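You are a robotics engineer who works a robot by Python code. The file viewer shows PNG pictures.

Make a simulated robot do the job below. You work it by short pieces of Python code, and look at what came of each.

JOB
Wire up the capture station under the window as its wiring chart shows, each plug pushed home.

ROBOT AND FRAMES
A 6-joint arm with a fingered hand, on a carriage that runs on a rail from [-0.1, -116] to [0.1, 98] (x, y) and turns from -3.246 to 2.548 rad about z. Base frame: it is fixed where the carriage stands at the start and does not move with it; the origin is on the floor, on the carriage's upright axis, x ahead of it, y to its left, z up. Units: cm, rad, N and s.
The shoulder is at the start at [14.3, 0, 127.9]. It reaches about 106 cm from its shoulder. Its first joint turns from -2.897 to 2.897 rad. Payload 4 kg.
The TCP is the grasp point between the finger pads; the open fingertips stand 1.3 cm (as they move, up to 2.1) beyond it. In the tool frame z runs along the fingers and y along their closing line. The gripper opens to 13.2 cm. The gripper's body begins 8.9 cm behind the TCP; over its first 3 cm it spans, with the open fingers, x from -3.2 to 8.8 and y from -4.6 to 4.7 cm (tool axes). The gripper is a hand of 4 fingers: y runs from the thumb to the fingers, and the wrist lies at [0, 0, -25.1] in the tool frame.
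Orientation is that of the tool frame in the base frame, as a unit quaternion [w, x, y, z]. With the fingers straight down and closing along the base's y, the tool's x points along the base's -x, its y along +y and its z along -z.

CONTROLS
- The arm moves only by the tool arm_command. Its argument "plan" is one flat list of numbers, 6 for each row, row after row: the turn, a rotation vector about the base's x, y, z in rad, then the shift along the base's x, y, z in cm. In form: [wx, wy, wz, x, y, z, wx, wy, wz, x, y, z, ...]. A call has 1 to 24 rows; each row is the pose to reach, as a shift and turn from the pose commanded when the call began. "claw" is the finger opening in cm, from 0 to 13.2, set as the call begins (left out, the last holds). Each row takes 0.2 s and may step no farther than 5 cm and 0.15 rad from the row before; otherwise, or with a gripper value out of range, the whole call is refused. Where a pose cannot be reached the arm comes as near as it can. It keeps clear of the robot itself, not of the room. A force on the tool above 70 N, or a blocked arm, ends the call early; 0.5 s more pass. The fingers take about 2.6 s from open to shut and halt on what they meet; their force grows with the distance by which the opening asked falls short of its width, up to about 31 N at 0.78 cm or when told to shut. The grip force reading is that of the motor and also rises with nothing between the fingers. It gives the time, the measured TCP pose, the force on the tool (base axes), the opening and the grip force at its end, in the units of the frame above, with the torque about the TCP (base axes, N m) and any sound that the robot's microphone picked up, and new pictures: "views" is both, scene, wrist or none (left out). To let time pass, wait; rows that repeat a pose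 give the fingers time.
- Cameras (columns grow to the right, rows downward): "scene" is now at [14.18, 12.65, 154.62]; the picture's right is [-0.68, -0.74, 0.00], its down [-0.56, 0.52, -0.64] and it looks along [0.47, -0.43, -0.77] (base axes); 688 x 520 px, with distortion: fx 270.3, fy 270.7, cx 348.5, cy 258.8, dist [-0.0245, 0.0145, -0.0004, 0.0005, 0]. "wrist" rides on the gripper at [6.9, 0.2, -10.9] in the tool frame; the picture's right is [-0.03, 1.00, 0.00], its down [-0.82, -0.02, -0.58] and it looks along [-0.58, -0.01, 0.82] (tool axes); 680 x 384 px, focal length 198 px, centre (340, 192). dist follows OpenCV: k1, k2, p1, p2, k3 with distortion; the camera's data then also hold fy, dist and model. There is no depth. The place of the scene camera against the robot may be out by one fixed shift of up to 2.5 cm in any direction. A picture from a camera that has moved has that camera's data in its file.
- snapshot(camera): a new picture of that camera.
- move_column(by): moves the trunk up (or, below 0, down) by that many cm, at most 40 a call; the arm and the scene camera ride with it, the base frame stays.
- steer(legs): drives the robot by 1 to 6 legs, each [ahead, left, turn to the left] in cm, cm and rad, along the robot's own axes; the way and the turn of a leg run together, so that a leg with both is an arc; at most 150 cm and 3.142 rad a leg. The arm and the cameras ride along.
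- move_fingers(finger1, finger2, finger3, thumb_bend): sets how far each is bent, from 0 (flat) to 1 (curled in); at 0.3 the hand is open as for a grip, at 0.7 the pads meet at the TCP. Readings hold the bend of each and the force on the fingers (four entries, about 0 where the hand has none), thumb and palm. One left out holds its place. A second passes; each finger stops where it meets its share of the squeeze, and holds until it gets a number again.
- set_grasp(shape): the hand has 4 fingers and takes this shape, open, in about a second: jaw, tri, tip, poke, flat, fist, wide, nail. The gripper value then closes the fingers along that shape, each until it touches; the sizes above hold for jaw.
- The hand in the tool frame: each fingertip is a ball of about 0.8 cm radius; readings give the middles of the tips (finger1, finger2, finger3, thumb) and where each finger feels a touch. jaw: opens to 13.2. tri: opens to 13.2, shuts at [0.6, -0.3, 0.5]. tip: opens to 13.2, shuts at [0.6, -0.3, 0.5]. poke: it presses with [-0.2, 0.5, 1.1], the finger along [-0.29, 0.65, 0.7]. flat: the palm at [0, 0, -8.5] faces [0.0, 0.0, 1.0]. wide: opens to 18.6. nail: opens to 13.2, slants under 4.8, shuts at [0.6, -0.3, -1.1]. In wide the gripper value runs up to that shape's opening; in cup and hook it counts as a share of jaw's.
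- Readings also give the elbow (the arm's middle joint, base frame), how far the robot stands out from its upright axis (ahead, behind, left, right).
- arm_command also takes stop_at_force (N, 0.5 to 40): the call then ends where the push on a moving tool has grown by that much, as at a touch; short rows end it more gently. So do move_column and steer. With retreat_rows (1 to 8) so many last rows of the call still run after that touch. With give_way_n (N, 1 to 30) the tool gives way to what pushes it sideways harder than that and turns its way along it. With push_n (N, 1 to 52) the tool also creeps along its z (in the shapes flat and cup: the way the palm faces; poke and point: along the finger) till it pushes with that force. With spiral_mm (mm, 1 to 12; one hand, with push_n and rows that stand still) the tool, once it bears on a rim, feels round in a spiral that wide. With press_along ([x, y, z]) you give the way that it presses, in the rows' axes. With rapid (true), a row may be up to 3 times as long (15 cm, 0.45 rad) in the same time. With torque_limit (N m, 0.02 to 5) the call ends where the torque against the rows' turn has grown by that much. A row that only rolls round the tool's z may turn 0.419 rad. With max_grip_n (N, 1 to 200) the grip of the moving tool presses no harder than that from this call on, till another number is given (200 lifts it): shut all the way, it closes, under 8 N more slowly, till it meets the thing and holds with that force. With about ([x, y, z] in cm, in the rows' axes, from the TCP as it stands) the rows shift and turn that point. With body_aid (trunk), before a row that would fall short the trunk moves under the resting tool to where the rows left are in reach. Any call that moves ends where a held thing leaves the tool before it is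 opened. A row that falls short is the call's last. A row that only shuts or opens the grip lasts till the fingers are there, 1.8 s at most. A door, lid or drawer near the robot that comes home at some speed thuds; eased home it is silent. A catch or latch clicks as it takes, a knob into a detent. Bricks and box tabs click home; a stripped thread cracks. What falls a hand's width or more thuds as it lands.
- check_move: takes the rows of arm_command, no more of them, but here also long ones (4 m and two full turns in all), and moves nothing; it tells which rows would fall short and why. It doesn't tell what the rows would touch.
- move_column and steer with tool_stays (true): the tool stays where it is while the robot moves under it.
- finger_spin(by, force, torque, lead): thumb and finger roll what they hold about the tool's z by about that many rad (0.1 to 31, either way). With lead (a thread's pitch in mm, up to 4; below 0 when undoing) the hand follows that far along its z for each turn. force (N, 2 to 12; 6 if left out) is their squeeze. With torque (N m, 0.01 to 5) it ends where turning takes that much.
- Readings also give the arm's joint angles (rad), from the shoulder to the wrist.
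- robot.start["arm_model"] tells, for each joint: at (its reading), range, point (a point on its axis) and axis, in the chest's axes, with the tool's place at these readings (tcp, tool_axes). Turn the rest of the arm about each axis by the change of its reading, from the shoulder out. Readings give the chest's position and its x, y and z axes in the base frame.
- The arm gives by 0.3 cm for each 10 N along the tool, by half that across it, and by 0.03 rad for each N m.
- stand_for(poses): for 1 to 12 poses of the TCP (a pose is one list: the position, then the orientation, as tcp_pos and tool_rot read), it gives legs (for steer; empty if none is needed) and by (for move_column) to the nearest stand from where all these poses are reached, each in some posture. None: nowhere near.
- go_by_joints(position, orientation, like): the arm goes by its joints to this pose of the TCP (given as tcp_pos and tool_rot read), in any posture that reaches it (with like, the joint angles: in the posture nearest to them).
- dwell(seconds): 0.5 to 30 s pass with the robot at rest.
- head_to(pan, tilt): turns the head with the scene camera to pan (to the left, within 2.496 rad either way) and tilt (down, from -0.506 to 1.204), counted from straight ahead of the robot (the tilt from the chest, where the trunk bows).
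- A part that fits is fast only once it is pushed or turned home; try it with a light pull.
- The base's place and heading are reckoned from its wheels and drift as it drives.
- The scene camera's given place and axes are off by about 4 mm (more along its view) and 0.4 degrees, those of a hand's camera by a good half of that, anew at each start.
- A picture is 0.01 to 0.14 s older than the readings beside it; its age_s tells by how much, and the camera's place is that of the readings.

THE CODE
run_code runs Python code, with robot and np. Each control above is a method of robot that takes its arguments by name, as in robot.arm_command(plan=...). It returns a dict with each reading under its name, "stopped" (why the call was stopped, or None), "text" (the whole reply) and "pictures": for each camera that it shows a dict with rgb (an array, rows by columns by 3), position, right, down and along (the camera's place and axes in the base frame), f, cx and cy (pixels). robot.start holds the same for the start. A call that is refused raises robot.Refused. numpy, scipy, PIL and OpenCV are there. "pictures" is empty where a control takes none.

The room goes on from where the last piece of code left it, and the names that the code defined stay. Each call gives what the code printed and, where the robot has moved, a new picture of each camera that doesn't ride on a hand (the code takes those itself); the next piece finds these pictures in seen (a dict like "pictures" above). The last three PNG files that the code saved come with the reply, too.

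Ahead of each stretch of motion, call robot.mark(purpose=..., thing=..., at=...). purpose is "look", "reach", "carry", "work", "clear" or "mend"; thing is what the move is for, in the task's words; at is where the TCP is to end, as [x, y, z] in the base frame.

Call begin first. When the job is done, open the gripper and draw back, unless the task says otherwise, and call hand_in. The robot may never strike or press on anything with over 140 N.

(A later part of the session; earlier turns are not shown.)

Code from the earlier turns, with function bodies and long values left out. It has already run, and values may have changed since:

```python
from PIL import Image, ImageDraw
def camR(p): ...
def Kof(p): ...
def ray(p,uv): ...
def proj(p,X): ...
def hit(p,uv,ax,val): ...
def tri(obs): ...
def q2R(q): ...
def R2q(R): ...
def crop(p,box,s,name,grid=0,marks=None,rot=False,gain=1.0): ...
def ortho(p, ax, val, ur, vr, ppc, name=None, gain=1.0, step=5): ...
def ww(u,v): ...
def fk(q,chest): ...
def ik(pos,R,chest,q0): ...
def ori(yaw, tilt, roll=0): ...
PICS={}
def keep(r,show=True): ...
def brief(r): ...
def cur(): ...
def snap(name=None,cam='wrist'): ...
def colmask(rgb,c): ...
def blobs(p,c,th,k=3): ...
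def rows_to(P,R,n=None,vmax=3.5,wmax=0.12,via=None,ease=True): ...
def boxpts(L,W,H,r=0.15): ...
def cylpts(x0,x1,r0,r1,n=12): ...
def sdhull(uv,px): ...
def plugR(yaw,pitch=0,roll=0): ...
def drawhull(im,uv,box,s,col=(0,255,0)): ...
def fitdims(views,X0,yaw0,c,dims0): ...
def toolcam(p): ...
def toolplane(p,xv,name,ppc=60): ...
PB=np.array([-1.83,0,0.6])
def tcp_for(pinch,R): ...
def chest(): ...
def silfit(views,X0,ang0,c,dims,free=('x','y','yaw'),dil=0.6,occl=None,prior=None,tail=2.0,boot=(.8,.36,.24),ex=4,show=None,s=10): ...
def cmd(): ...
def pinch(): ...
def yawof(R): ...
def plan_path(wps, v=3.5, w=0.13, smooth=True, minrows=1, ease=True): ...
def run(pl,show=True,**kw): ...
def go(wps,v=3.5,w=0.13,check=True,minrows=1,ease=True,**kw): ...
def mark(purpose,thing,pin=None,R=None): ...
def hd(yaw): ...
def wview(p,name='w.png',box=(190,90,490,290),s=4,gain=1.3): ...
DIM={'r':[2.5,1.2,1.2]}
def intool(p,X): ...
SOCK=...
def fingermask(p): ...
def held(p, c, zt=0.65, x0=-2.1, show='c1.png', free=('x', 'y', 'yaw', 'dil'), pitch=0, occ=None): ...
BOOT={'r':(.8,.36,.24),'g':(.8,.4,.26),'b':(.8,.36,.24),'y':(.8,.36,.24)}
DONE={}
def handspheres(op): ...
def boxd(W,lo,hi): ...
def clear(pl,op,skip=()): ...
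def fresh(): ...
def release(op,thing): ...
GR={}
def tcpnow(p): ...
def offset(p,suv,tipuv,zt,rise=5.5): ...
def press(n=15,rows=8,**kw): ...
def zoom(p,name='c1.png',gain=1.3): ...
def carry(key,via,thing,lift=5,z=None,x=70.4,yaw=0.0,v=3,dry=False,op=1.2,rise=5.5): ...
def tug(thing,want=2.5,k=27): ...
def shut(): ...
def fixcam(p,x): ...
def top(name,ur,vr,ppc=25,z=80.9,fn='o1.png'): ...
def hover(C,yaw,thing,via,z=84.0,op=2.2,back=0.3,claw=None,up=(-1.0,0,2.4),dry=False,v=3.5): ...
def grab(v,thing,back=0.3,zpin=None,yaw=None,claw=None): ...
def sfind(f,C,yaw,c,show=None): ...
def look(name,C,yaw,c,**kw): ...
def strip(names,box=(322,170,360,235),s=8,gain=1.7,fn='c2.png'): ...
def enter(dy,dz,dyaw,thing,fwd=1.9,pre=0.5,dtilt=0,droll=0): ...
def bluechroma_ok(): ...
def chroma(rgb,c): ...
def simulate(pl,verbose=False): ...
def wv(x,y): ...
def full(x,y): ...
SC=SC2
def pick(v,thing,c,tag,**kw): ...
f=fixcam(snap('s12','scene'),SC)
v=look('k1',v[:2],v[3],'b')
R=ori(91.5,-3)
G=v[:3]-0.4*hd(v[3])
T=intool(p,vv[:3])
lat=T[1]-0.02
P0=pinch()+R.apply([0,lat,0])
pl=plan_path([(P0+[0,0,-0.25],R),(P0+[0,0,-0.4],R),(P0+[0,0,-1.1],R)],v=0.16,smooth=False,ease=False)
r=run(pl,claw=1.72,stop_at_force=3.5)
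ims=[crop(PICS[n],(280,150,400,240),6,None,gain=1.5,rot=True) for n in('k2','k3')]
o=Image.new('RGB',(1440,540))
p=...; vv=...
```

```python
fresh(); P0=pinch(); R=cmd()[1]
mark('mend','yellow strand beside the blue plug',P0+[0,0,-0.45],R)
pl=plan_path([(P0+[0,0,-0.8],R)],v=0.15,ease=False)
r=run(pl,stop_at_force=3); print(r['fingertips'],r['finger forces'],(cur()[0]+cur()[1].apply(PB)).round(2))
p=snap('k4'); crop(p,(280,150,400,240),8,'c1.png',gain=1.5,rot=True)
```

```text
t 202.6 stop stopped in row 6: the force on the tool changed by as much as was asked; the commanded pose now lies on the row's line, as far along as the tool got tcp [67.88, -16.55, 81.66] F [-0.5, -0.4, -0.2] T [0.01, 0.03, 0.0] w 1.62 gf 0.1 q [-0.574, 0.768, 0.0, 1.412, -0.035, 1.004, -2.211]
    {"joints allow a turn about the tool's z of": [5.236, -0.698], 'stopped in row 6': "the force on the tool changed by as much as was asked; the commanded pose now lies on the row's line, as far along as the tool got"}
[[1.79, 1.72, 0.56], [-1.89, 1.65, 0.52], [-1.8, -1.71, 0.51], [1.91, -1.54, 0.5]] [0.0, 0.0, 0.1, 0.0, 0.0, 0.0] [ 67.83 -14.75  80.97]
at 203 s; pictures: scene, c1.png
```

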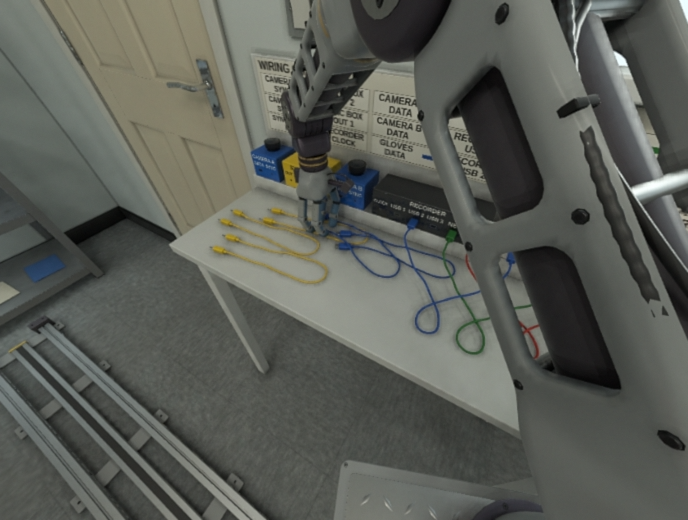

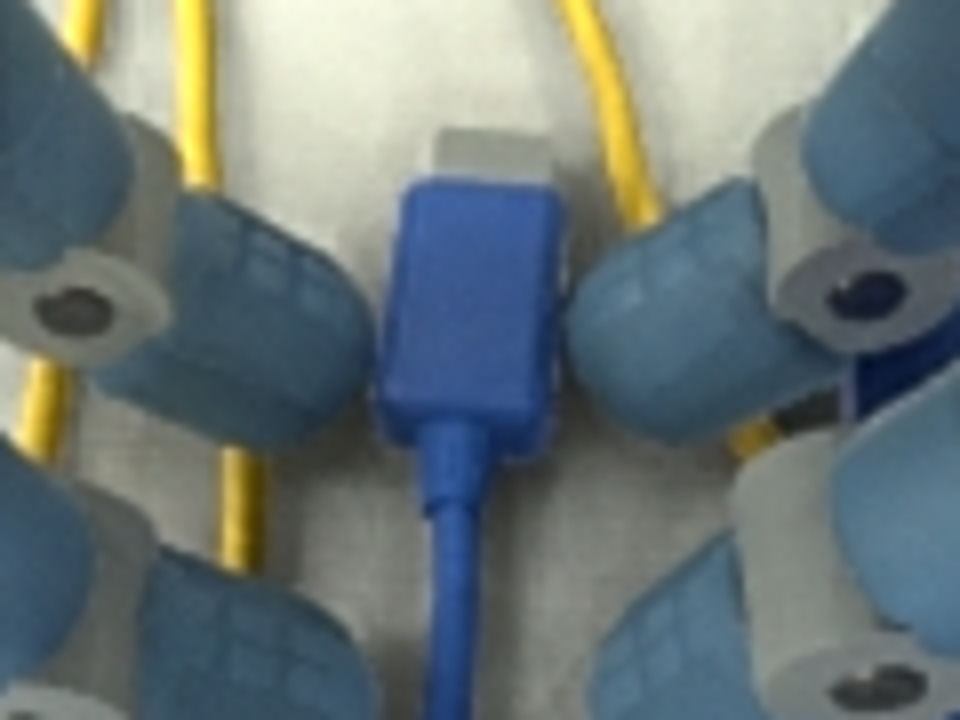

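```python
mark('reach','second blue data cable plug')
r=run([0,0,0,0,0,-0.08]*3,claw=0,show=False); fresh(); print(cmd()[0].round(2),pinch().round(2),r['ft_force'],r['finger forces'],r.get('touch'),r['fingertips'])
p=snap('k5'); wview(p); strip(['k4','k5'],s=10)
vv,cost=held(p,'b',zt=0.65); print(vv.round(2),intool(p,vv[:3]).round(2),vv[3]-yawof(p['R']),cost)
```

```text
[ 67.75 -16.51  81.57] [ 67.7  -14.71  80.88] [-0.3, -0.3, -0.6] [0.0, 28.3, 28.4, 0.0, 0.0, 0.0] [None, [-1.84, 0.83, 0.44], [-1.9, -0.94, 0.35], None] [[1.8, 0.48, 0.51], [-1.82, 1.34, 0.37], [-1.81, -1.3, 0.43], [1.94, -0.12, 0.46]]
[ 67.61 -14.39  80.77  89.47   0.     0.     2.4    1.55   1.1    0.52] [-2.15 -0.    0.65] -2.235610440486724 2.8840660200508053
at 204 s; pictures: scene, w.png, c2.png, c1.png
```

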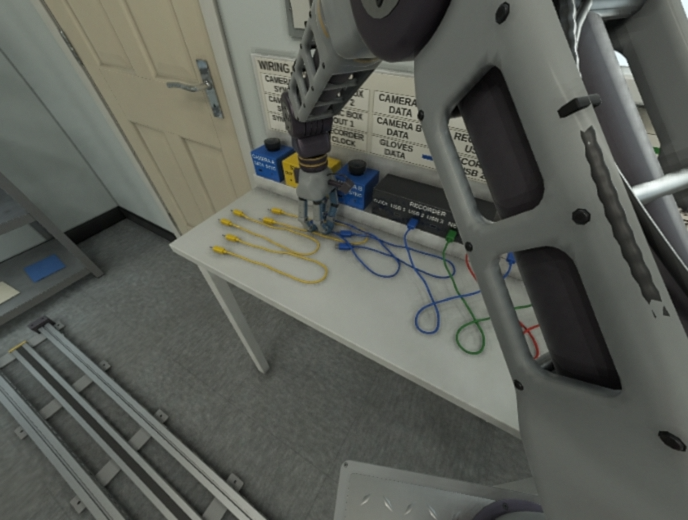

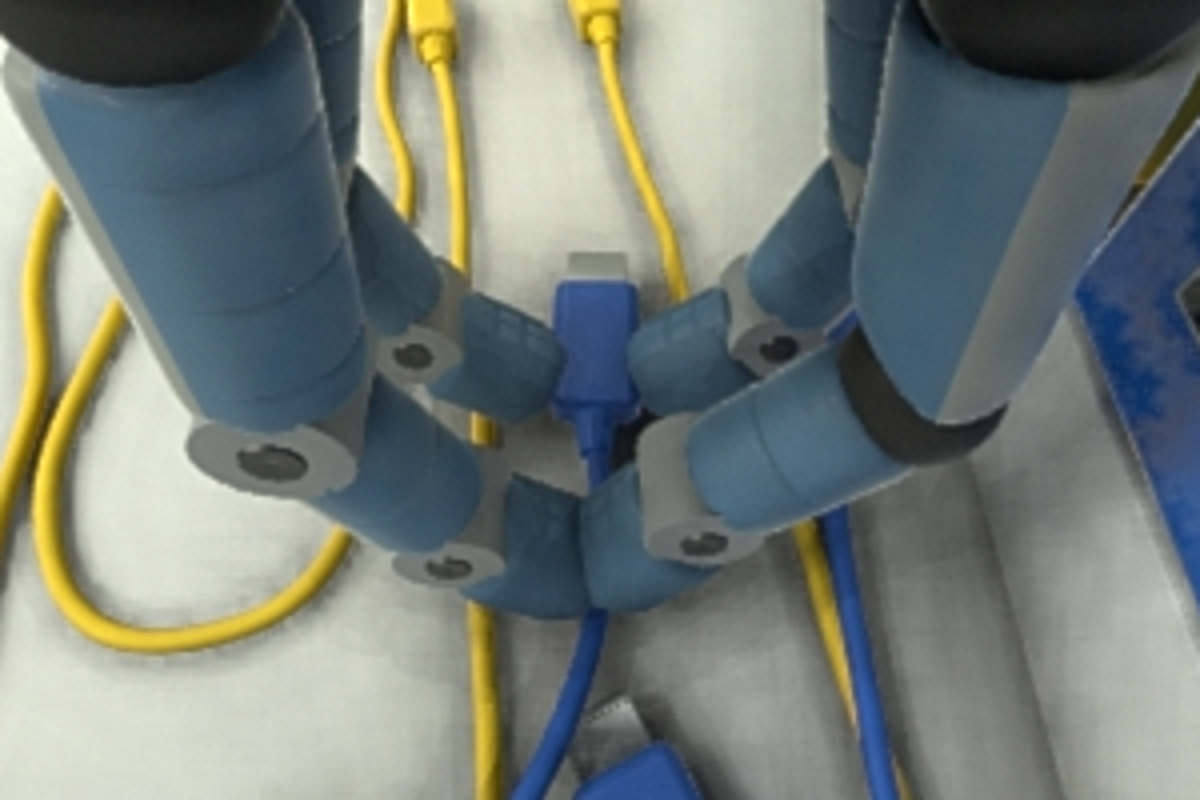

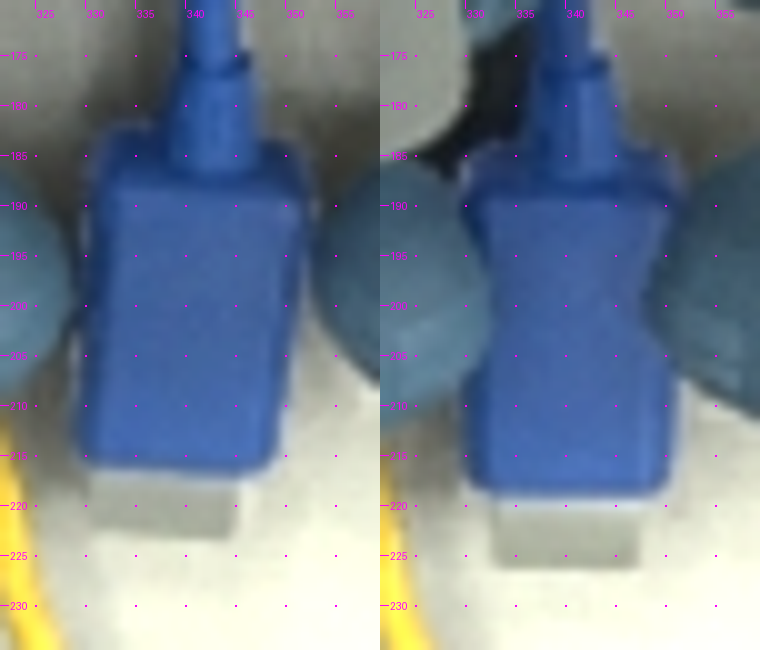

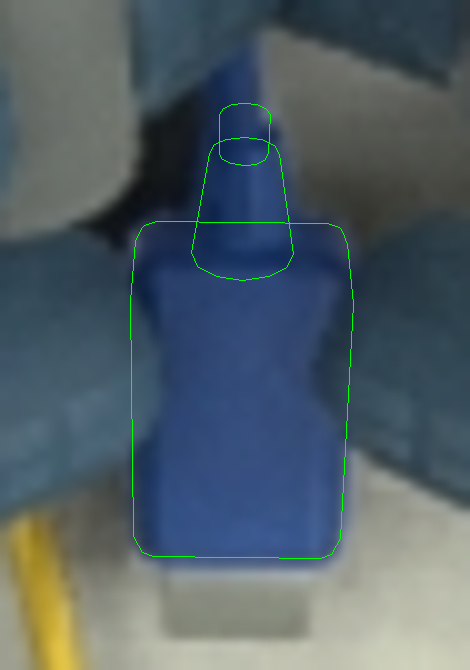

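```python
P0=pinch(); R=ori(yawof(cmd()[1]),-0.5)
mark('work','second blue data cable plug, set level in the grip',P0+[0,0,-0.2],R)
pl=plan_path([(P0+[0,0,-0.28],R)],v=0.1,w=0.02,ease=False)
r=run(pl,stop_at_force=8); print(r['finger forces'],r.get('touch'))
p=snap('k6'); strip(['j2a','k4','k5','k6'],s=9); print(tcpnow(p).round(2))
```

```text
t 205.4 stop None tcp [67.94, -16.77, 81.47] F [-0.7, -0.8, 5.4] T [-0.11, 0.03, -0.04] w 0.0 gf 30.6 q [-0.565, 0.752, 0.0, 1.449, -0.009, 0.953, -2.232]
    {'touch': [None, [-1.81, 0.88, 0.32], [-1.92, -0.91, 0.4], None], "joints allow a turn about the tool's z of": [5.236, -0.698]}
[0.1, 28.6, 28.5, 0.0, 0.0, 0.0] [None, [-1.81, 0.88, 0.32], [-1.92, -0.91, 0.4], None]
[ 67.89 -16.71  81.4 ]
at 205 s; pictures: scene, c2.png
```

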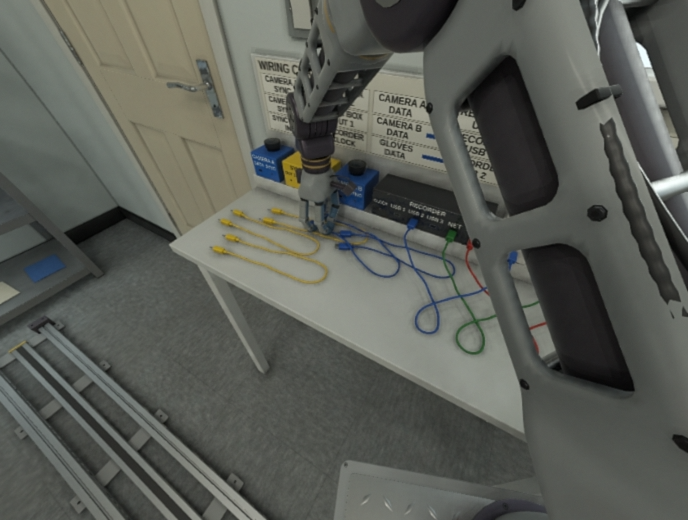

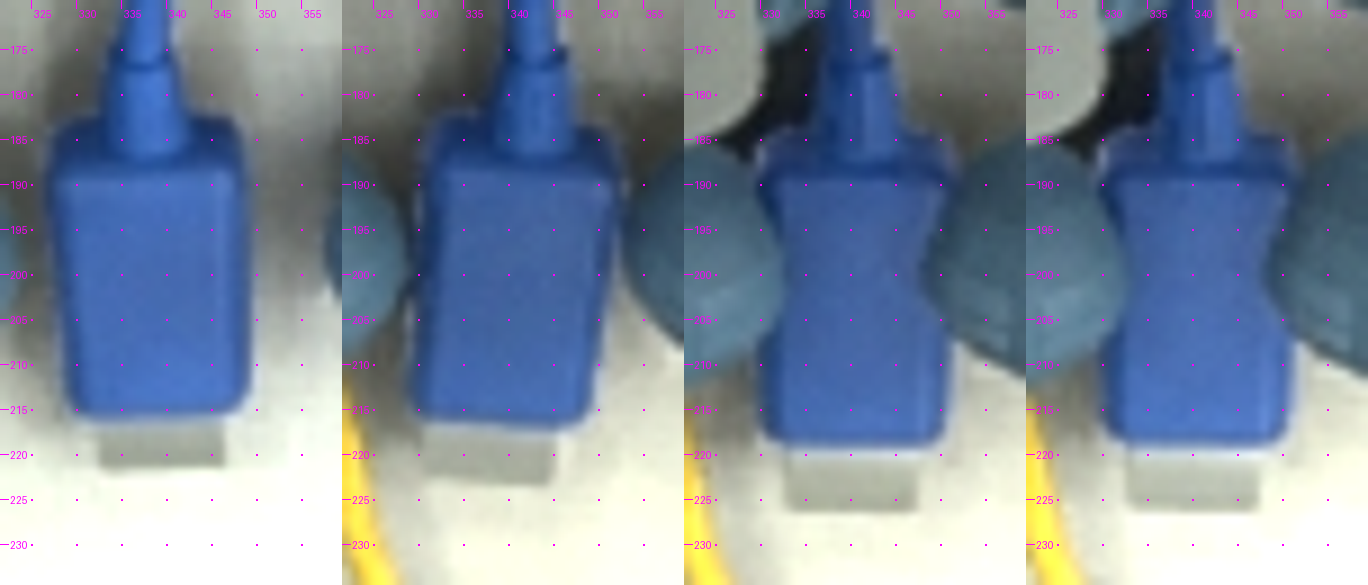

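```python
mark('mend','second blue data cable plug, grip anew')
r=run([0,0,0,0,0,0.12]*2,claw=1.75,show=False); print(r['ft_force'],r['fingertips'],r['finger forces'])
p=snap('k7'); vv,c=silfit([p],[67.6,-14.4,80.75],[89,0,0],'b',DIM['b'],free=('x','y','yaw','dil'),tail=.5,boot=BOOT['b'],occl=[fingermask(p)],dil=.3); T=intool(p,vv[:3]); print(vv.round(2),T.round(2),tcpnow(p).round(2))
strip(['j2a','k4','k6','k7'],s=9)
```

```text
[-0.8, -0.2, 2.4] [[1.78, 1.67, 0.49], [-1.76, 1.66, 0.52], [-1.85, -1.63, 0.54], [1.93, -1.74, 0.42]] [0.1, 1.2, 1.5, 0.1, 0.0, 0.0]
[ 67.76 -14.69  80.75  89.94   0.     0.     2.4    1.55   1.1    0.32] [-1.96 -0.04  0.62] [ 67.86 -16.71  81.43]
at 206 s; pictures: scene, c2.png
```

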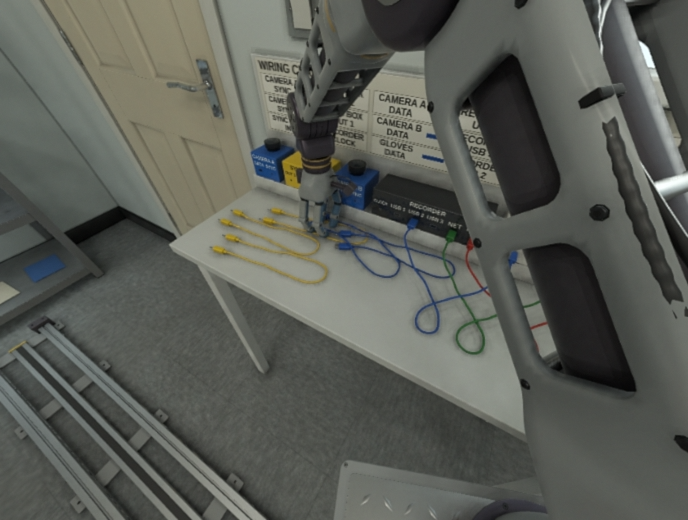

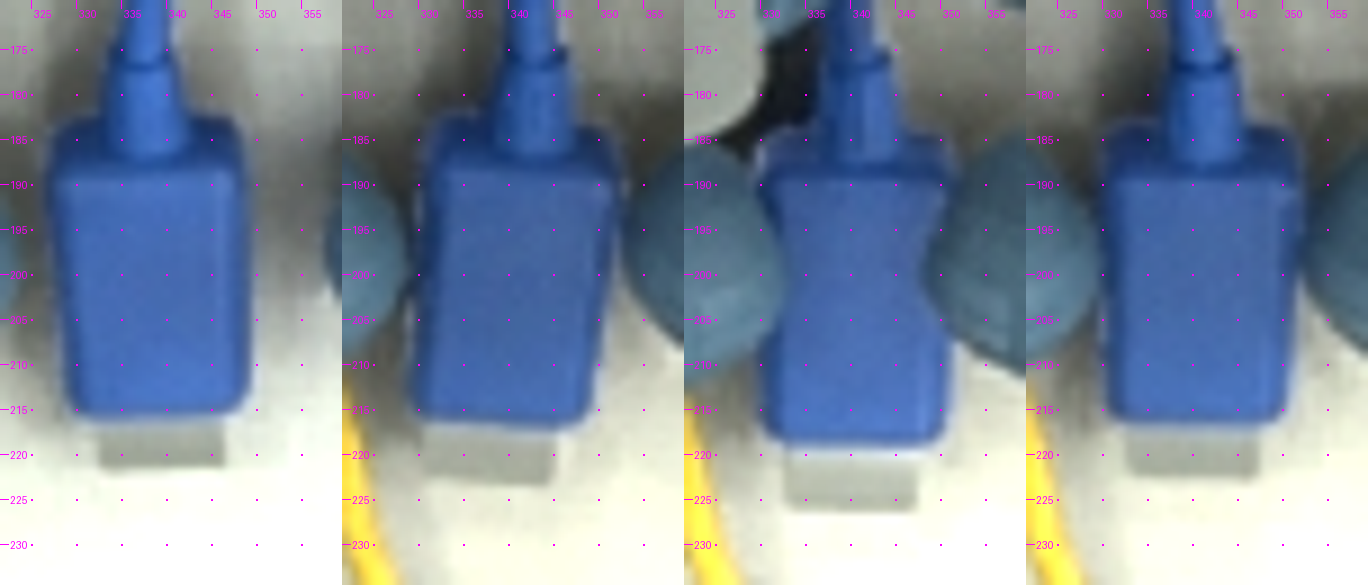

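```python
r=shut(); p=snap('k8'); strip(['j2a','j2b','k7','k8'],s=9)
vv,cost=held(p,'b',zt=0.55,show=None); rel=vv[3]-yawof(p['R']); print(vv.round(2),intool(p,vv[:3]).round(2),rel,cost)
```

```text
shut: tcp [ 67.84 -16.71  81.39] F [0.0, 0.9, 2.0] forces [0.1, 29.5, 28.5, 0.1, 0.0, 0.0] touch [None, [-1.82, 0.87, 0.54], [-1.95, -0.78, 0.56], None] tips [[-1.76, 1.31, 0.53], [-1.78, -1.26, 0.38]]
[ 67.76 -14.72  80.78  90.76   0.     0.     2.4    1.55   1.1    0.44] [-1.93 -0.07  0.55] -1.0217256889291804 4.204535214752525
at 208 s; pictures: scene, c2.png
```

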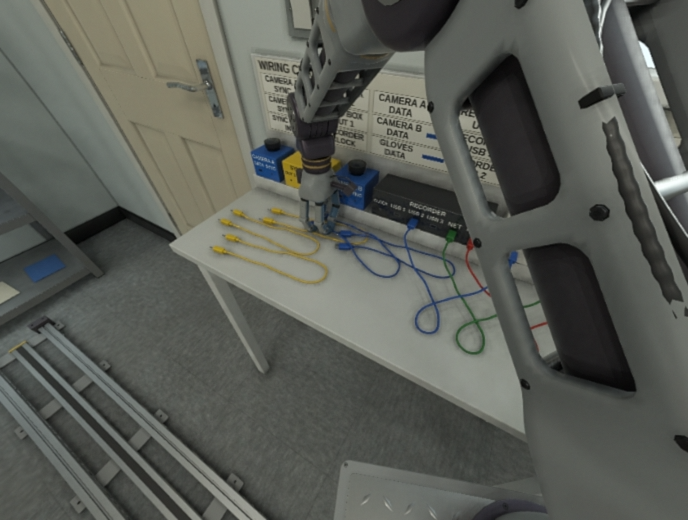

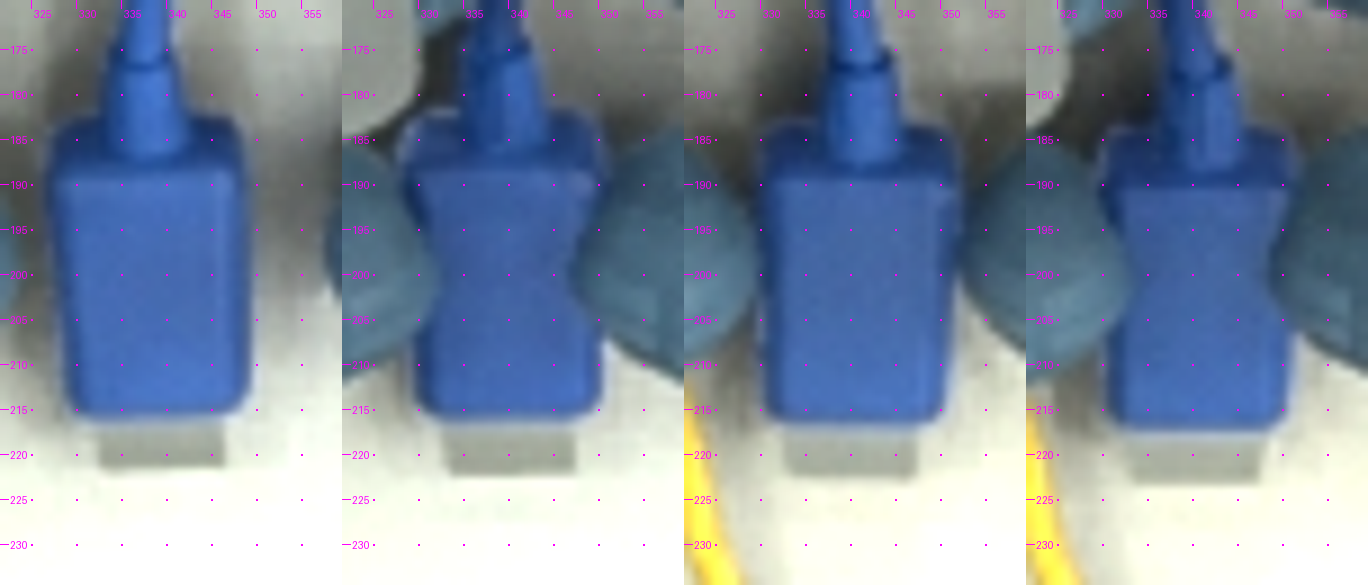

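```python
P0=pinch(); R=cmd()[1]
mark('carry','second blue data cable plug to RECORDER USB 3',(70.2,SOCK['usb3'],86.3),ori(1,0))
wps=[(P0+[0,0,7],R),((59,-20,92),ori(65,0)),((53,-38,92),ori(20,0))]
print(clear(plan_path(wps),1.6),simulate(plan_path(wps)))
r=go(wps,v=3); print(r['finger forces'])
f=fixcam(snap('s13','scene'),SC); crop(f,(200,170,520,350),4,'c1.png',gain=1.3)
p=snap('k9'); crop(p,(0,0,680,384),2,'w.png',rot=True,gain=1.2)
```

```text
{'dev': 0.92} step 0.14 margin 0.32 minj6 0.86 q [-0.57  0.04  0.    2.24  0.    0.86 -0.99]
t 210.9 stop None tcp [51.26, -38.64, 92.66] F [-0.1, 0.4, -0.4] T [-0.02, 0.02, 0.02] w 0.2 gf 30.5 q [-0.567, 0.042, 0.0, 2.241, -0.005, 0.862, -0.979]
    {'touch': [None, [-1.84, 0.88, 0.42], [-1.83, -0.75, 0.4], None], "joints allow a turn about the tool's z of": [3.84, -1.92]}
[0.0, 28.4, 28.4, 0.0, 0.0, 0.0]
at 211 s; pictures: scene, c1.png, w.png
```

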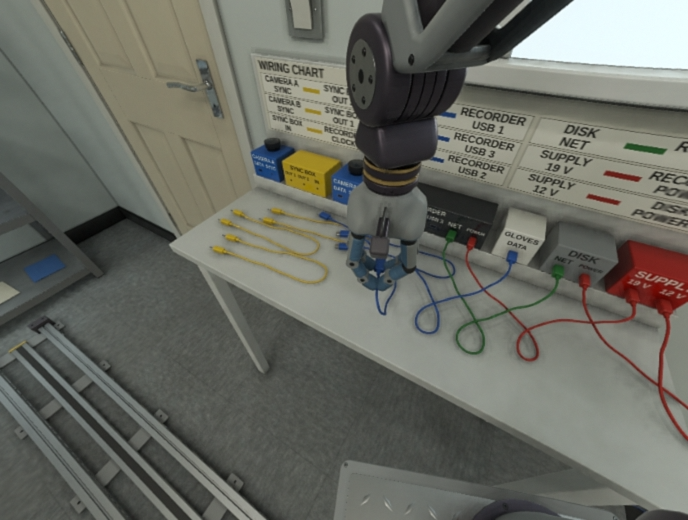

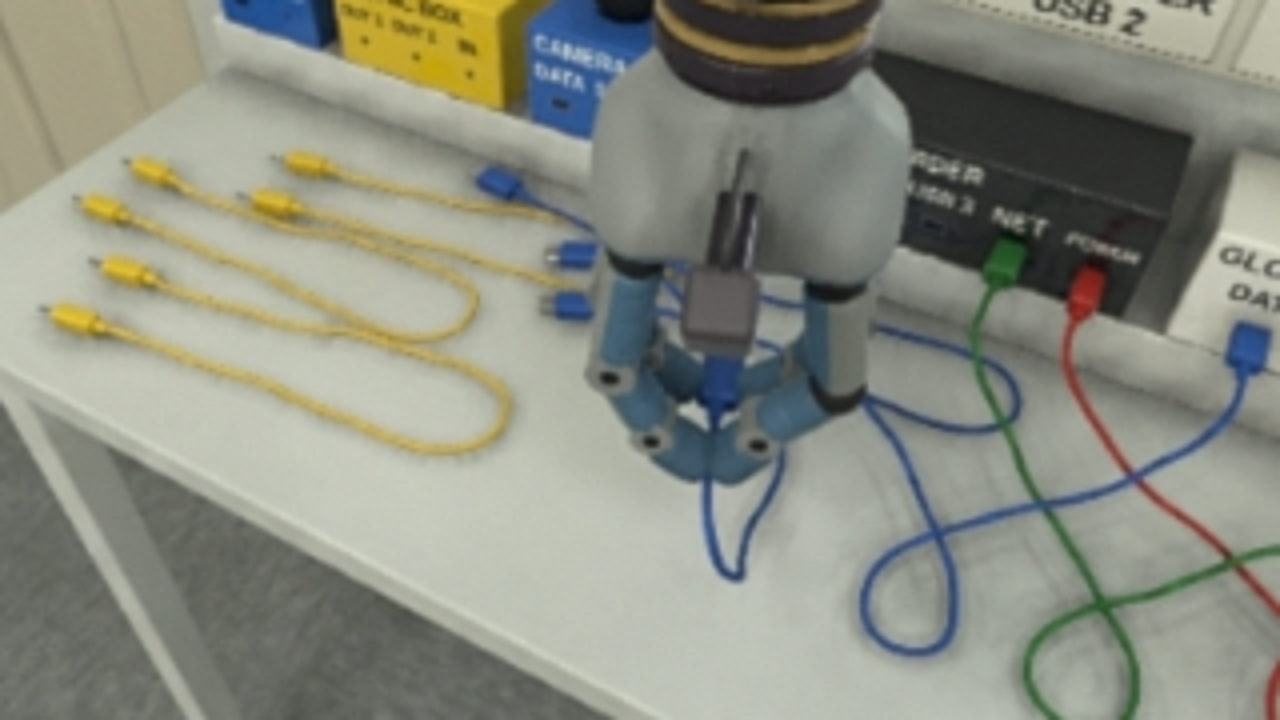

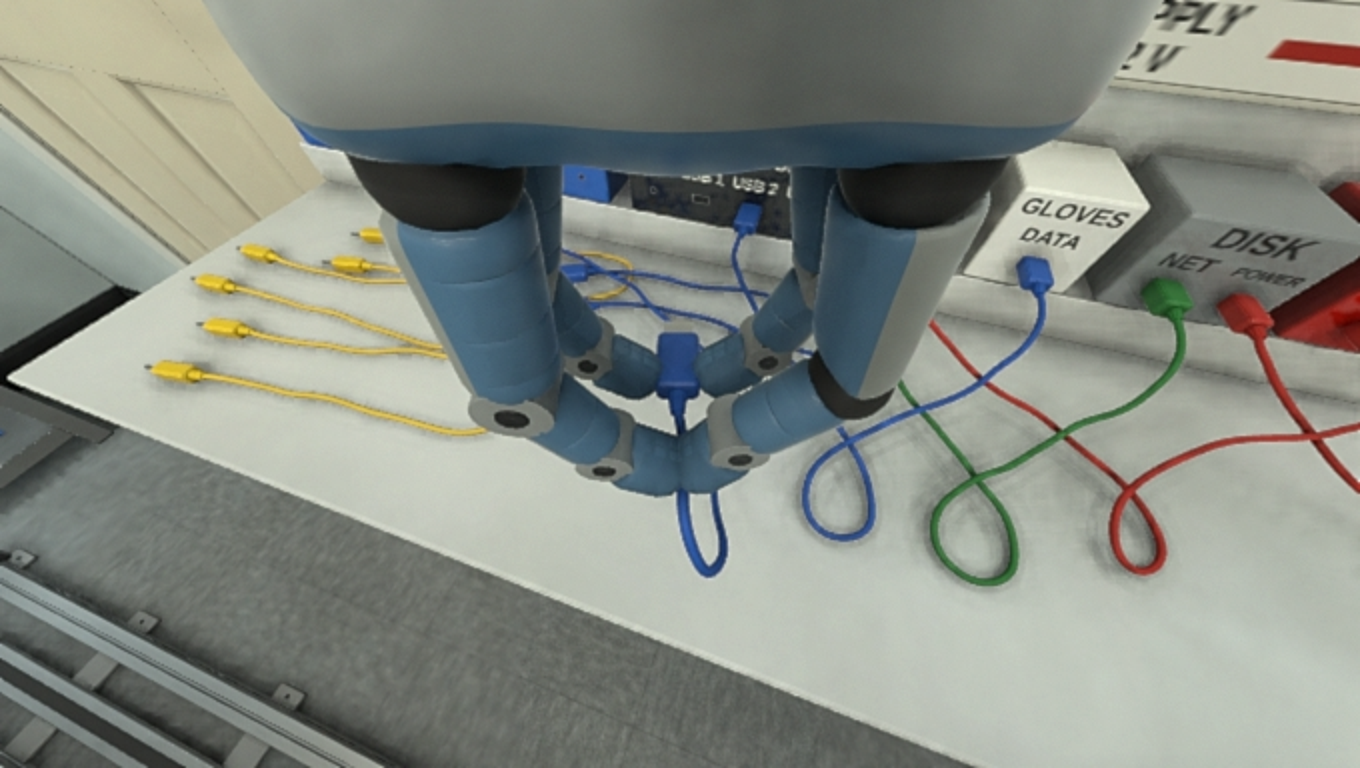

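```python
R=ori(0.8,0); z=GR['z']+5.45-0.6; T_=(70.2,SOCK['usb3'],z)
wps=[((62,-41,90),ori(3,0)),((67.2,T_[1],z+.2),R),(T_,R)]
print(clear(plan_path(wps,v=2.5),1.3))
r=go(wps,v=2.5); print(r['finger forces'])
p=snap('k10'); wview(p); zoom(p,'c1.png',2); strip(['j3','k8','k10'],s=10)
v,c=held(p,'b',zt=0.5,show=None); print(v.round(2),intool(p,v[:3]).round(2),v[3]-yawof(p['R']))
```

```text
{'rnet': 0.49, 'usb2': 0.31}
t 213.4 stop None tcp [68.26, -40.88, 86.84] F [0.6, 0.1, 0.3] T [0.0, 0.0, -0.01] w 0.2 gf 31.0 q [-0.243, 0.347, 0.0, 2.007, 0.0, 0.785, -0.974]
    {'touch': [None, [-1.82, 0.88, 0.48], [-1.99, -0.75, 0.5], None], "joints allow a turn about the tool's z of": [3.84, -1.92]}
[0.1, 28.3, 28.5, 0.1, 0.0, 0.0]
[ 70.28 -40.92  86.43  -0.17   0.     0.     2.4    1.55   1.1    0.09] [-1.98  0.01  0.5 ] -0.9678291798478422
at 214 s; pictures: scene, w.png, c1.png, c2.png
```

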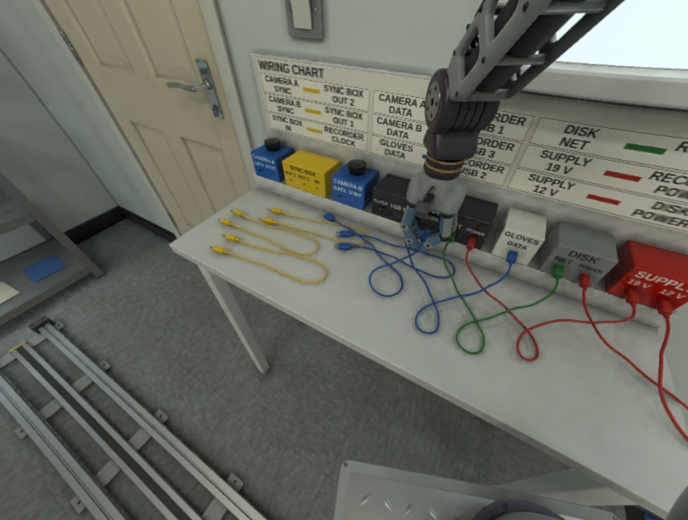

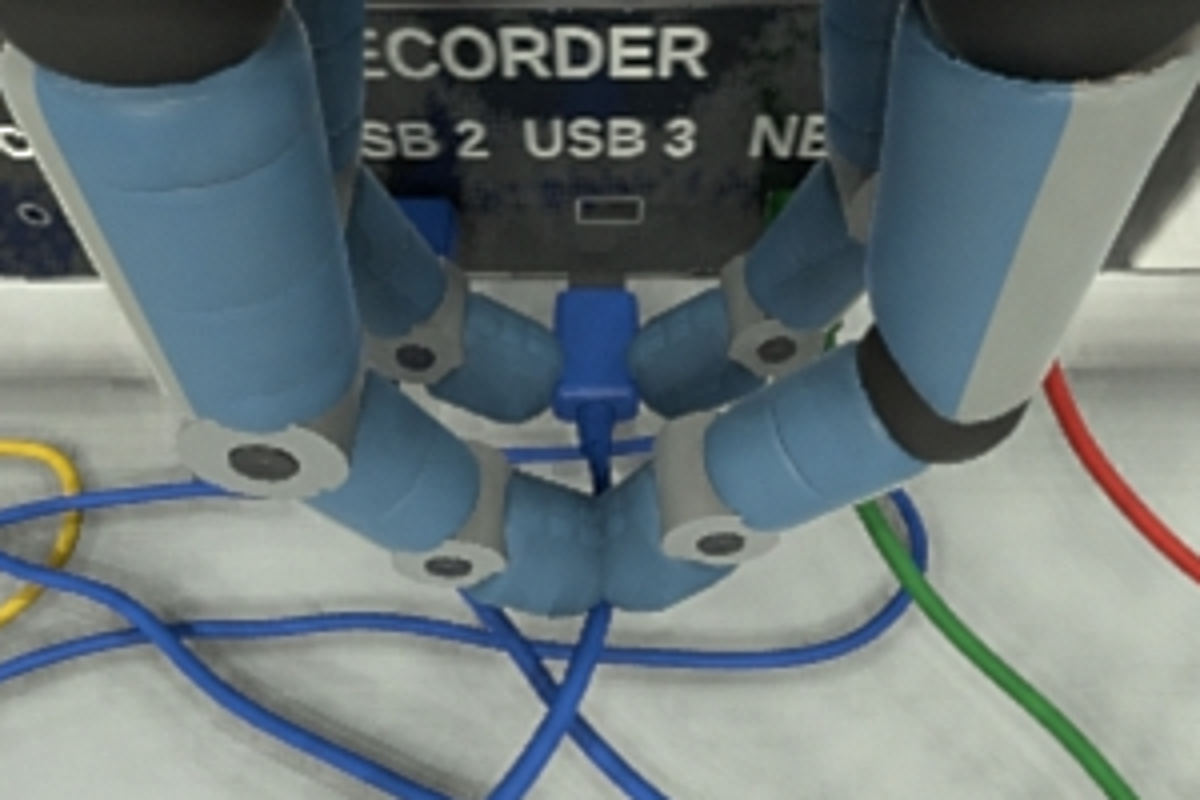

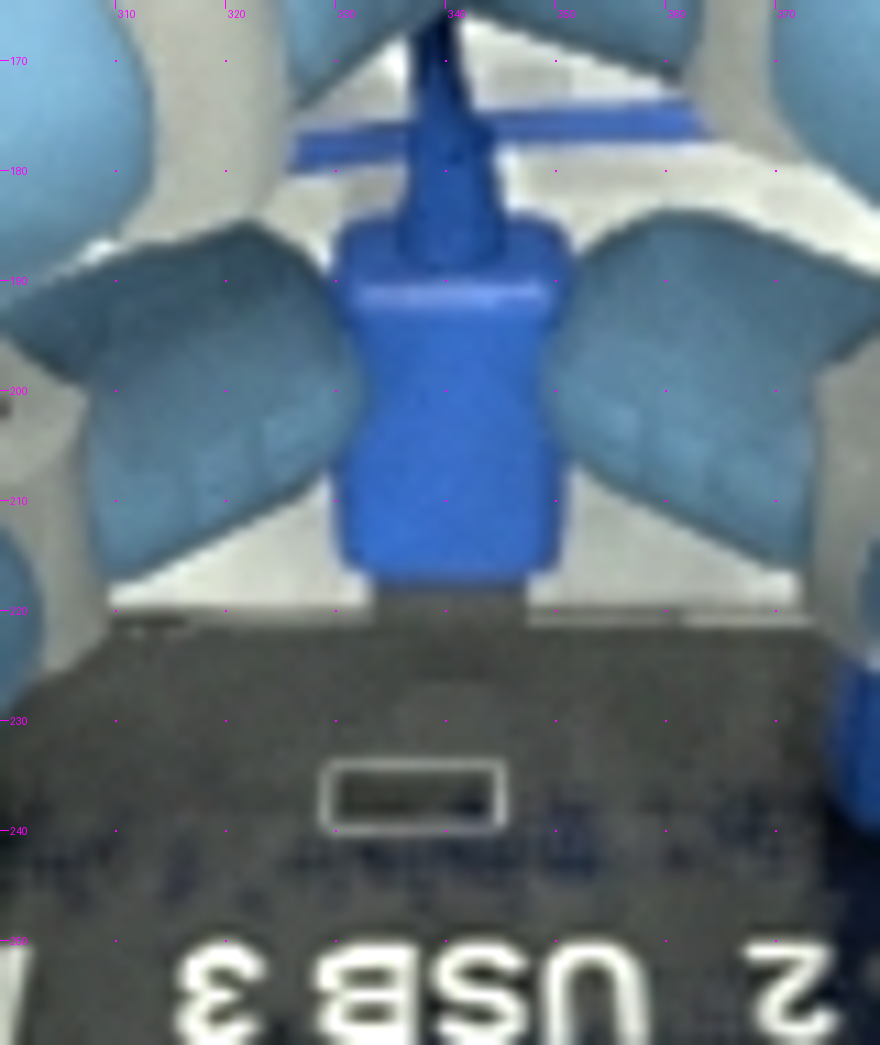

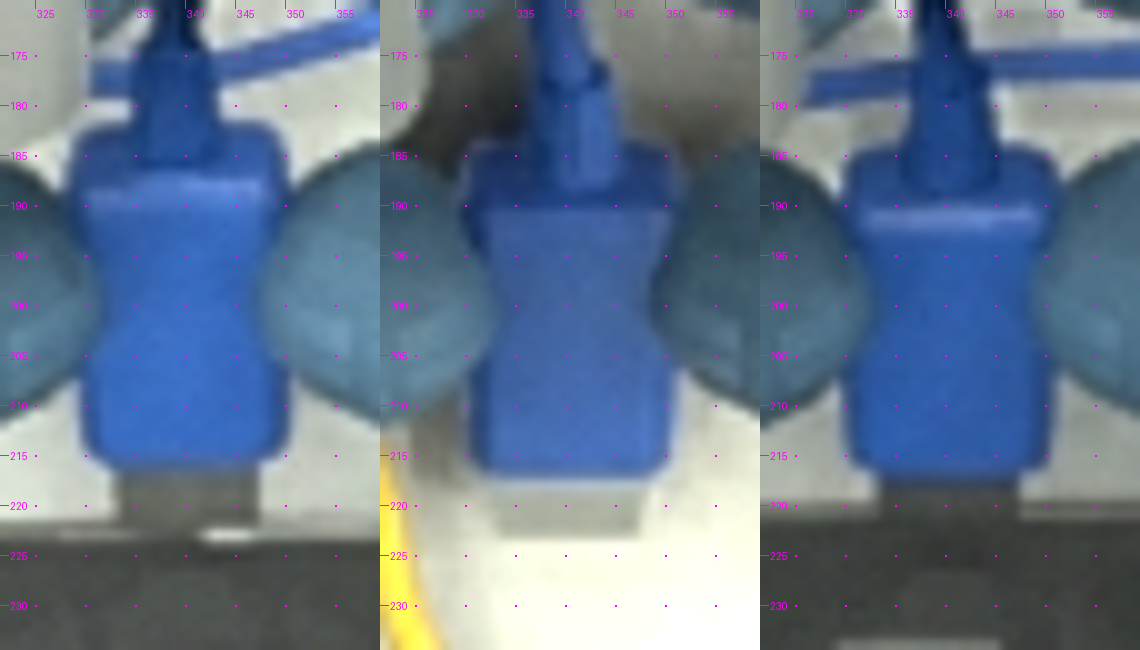

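```python
import inspect
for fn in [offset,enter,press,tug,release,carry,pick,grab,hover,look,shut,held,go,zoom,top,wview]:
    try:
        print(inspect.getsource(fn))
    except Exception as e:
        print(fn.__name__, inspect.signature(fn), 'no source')
XE=74.15
p=PICS['k10']
print(offset(p,(337.0,236.9),(340.4,221),0.52,rise=5.47))
zoom(p,'z0')
print(cur(), GR)
```

```text
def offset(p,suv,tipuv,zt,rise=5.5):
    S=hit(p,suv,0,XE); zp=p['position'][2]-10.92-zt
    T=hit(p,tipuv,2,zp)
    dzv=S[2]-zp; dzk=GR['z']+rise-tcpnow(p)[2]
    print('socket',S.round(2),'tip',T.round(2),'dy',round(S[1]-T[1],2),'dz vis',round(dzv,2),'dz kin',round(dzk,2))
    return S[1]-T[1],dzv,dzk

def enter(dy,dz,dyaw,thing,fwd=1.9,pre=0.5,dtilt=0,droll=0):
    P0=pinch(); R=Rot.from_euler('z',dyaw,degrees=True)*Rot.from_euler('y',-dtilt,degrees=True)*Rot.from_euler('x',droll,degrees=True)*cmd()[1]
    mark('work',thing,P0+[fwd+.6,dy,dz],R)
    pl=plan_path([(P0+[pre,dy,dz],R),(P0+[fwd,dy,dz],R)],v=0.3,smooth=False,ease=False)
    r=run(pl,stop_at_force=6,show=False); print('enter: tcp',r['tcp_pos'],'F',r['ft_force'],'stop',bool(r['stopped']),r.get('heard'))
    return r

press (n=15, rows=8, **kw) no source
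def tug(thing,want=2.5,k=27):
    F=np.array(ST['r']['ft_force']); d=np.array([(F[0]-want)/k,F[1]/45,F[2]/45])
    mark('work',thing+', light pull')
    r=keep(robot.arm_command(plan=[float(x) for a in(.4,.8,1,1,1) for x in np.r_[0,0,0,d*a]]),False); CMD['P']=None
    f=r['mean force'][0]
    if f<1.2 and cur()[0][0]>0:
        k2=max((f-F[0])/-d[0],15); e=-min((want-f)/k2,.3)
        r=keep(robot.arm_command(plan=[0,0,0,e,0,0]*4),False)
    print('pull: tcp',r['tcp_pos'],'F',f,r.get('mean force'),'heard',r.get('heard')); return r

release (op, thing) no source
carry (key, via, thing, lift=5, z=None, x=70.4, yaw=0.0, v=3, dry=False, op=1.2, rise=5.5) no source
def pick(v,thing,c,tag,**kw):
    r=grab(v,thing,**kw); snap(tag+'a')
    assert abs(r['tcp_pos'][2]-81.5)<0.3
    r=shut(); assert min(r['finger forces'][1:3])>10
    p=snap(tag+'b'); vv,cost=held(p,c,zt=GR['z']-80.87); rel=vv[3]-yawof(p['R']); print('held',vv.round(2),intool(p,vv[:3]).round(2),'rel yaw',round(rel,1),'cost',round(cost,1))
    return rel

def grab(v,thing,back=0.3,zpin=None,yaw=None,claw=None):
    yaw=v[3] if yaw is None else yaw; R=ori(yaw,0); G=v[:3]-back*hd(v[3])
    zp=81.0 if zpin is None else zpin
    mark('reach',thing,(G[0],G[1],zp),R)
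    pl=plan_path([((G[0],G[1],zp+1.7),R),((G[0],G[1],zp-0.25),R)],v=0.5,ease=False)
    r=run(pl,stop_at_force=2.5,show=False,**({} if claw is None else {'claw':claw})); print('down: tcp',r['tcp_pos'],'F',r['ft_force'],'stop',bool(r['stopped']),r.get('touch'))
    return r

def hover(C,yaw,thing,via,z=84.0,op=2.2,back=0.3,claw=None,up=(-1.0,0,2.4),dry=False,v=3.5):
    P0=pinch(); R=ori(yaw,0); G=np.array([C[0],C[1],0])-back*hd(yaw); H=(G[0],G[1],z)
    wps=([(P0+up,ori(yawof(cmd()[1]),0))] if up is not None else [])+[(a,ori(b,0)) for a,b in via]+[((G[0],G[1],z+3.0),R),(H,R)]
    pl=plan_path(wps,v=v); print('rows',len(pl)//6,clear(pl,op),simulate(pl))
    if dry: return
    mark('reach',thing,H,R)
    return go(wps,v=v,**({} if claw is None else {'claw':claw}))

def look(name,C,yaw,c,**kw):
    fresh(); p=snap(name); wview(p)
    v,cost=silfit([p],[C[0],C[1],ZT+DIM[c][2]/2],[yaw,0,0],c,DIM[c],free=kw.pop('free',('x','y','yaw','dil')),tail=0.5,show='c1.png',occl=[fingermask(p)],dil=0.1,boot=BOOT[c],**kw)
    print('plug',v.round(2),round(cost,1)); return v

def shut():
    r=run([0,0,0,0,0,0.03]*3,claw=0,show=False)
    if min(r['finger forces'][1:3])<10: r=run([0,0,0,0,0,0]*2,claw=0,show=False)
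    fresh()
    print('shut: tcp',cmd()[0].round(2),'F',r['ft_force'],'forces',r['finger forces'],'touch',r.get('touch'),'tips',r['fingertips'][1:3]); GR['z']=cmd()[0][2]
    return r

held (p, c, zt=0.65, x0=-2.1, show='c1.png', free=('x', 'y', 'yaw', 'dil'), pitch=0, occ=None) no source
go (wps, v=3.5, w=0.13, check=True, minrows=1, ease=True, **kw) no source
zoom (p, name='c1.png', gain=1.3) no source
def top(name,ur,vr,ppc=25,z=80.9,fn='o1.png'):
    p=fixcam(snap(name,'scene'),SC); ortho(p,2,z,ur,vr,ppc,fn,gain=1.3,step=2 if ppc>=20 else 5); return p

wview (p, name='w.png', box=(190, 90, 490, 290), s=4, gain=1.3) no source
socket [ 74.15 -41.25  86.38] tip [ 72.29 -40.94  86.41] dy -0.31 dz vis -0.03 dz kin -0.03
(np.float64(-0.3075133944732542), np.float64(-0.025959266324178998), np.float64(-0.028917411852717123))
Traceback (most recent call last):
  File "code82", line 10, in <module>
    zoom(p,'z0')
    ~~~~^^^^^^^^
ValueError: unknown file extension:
at 214 s; pictures: none, as the robot has not moved
```

```python
zoom(p,'c0.png')
dy,dzv,dzk=offset(p,(337.0,236.9),(340.4,221),0.52,rise=5.47)
r=enter(dy,0.65*dzk+0.35*dzv,0,'blue plug into USB 3',fwd=2.2,pre=0.9)
p=snap('k11'); zoom(p,'c1.png')
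```

```text
socket [ 74.15 -41.25  86.38] tip [ 72.29 -40.94  86.41] dy -0.31 dz vis -0.03 dz kin -0.03
enter: tcp [70.12, -41.34, 86.58] F [-2.9, 1.0, 1.1] stop True None
at 216 s; pictures: scene, c0.png, c1.png
```

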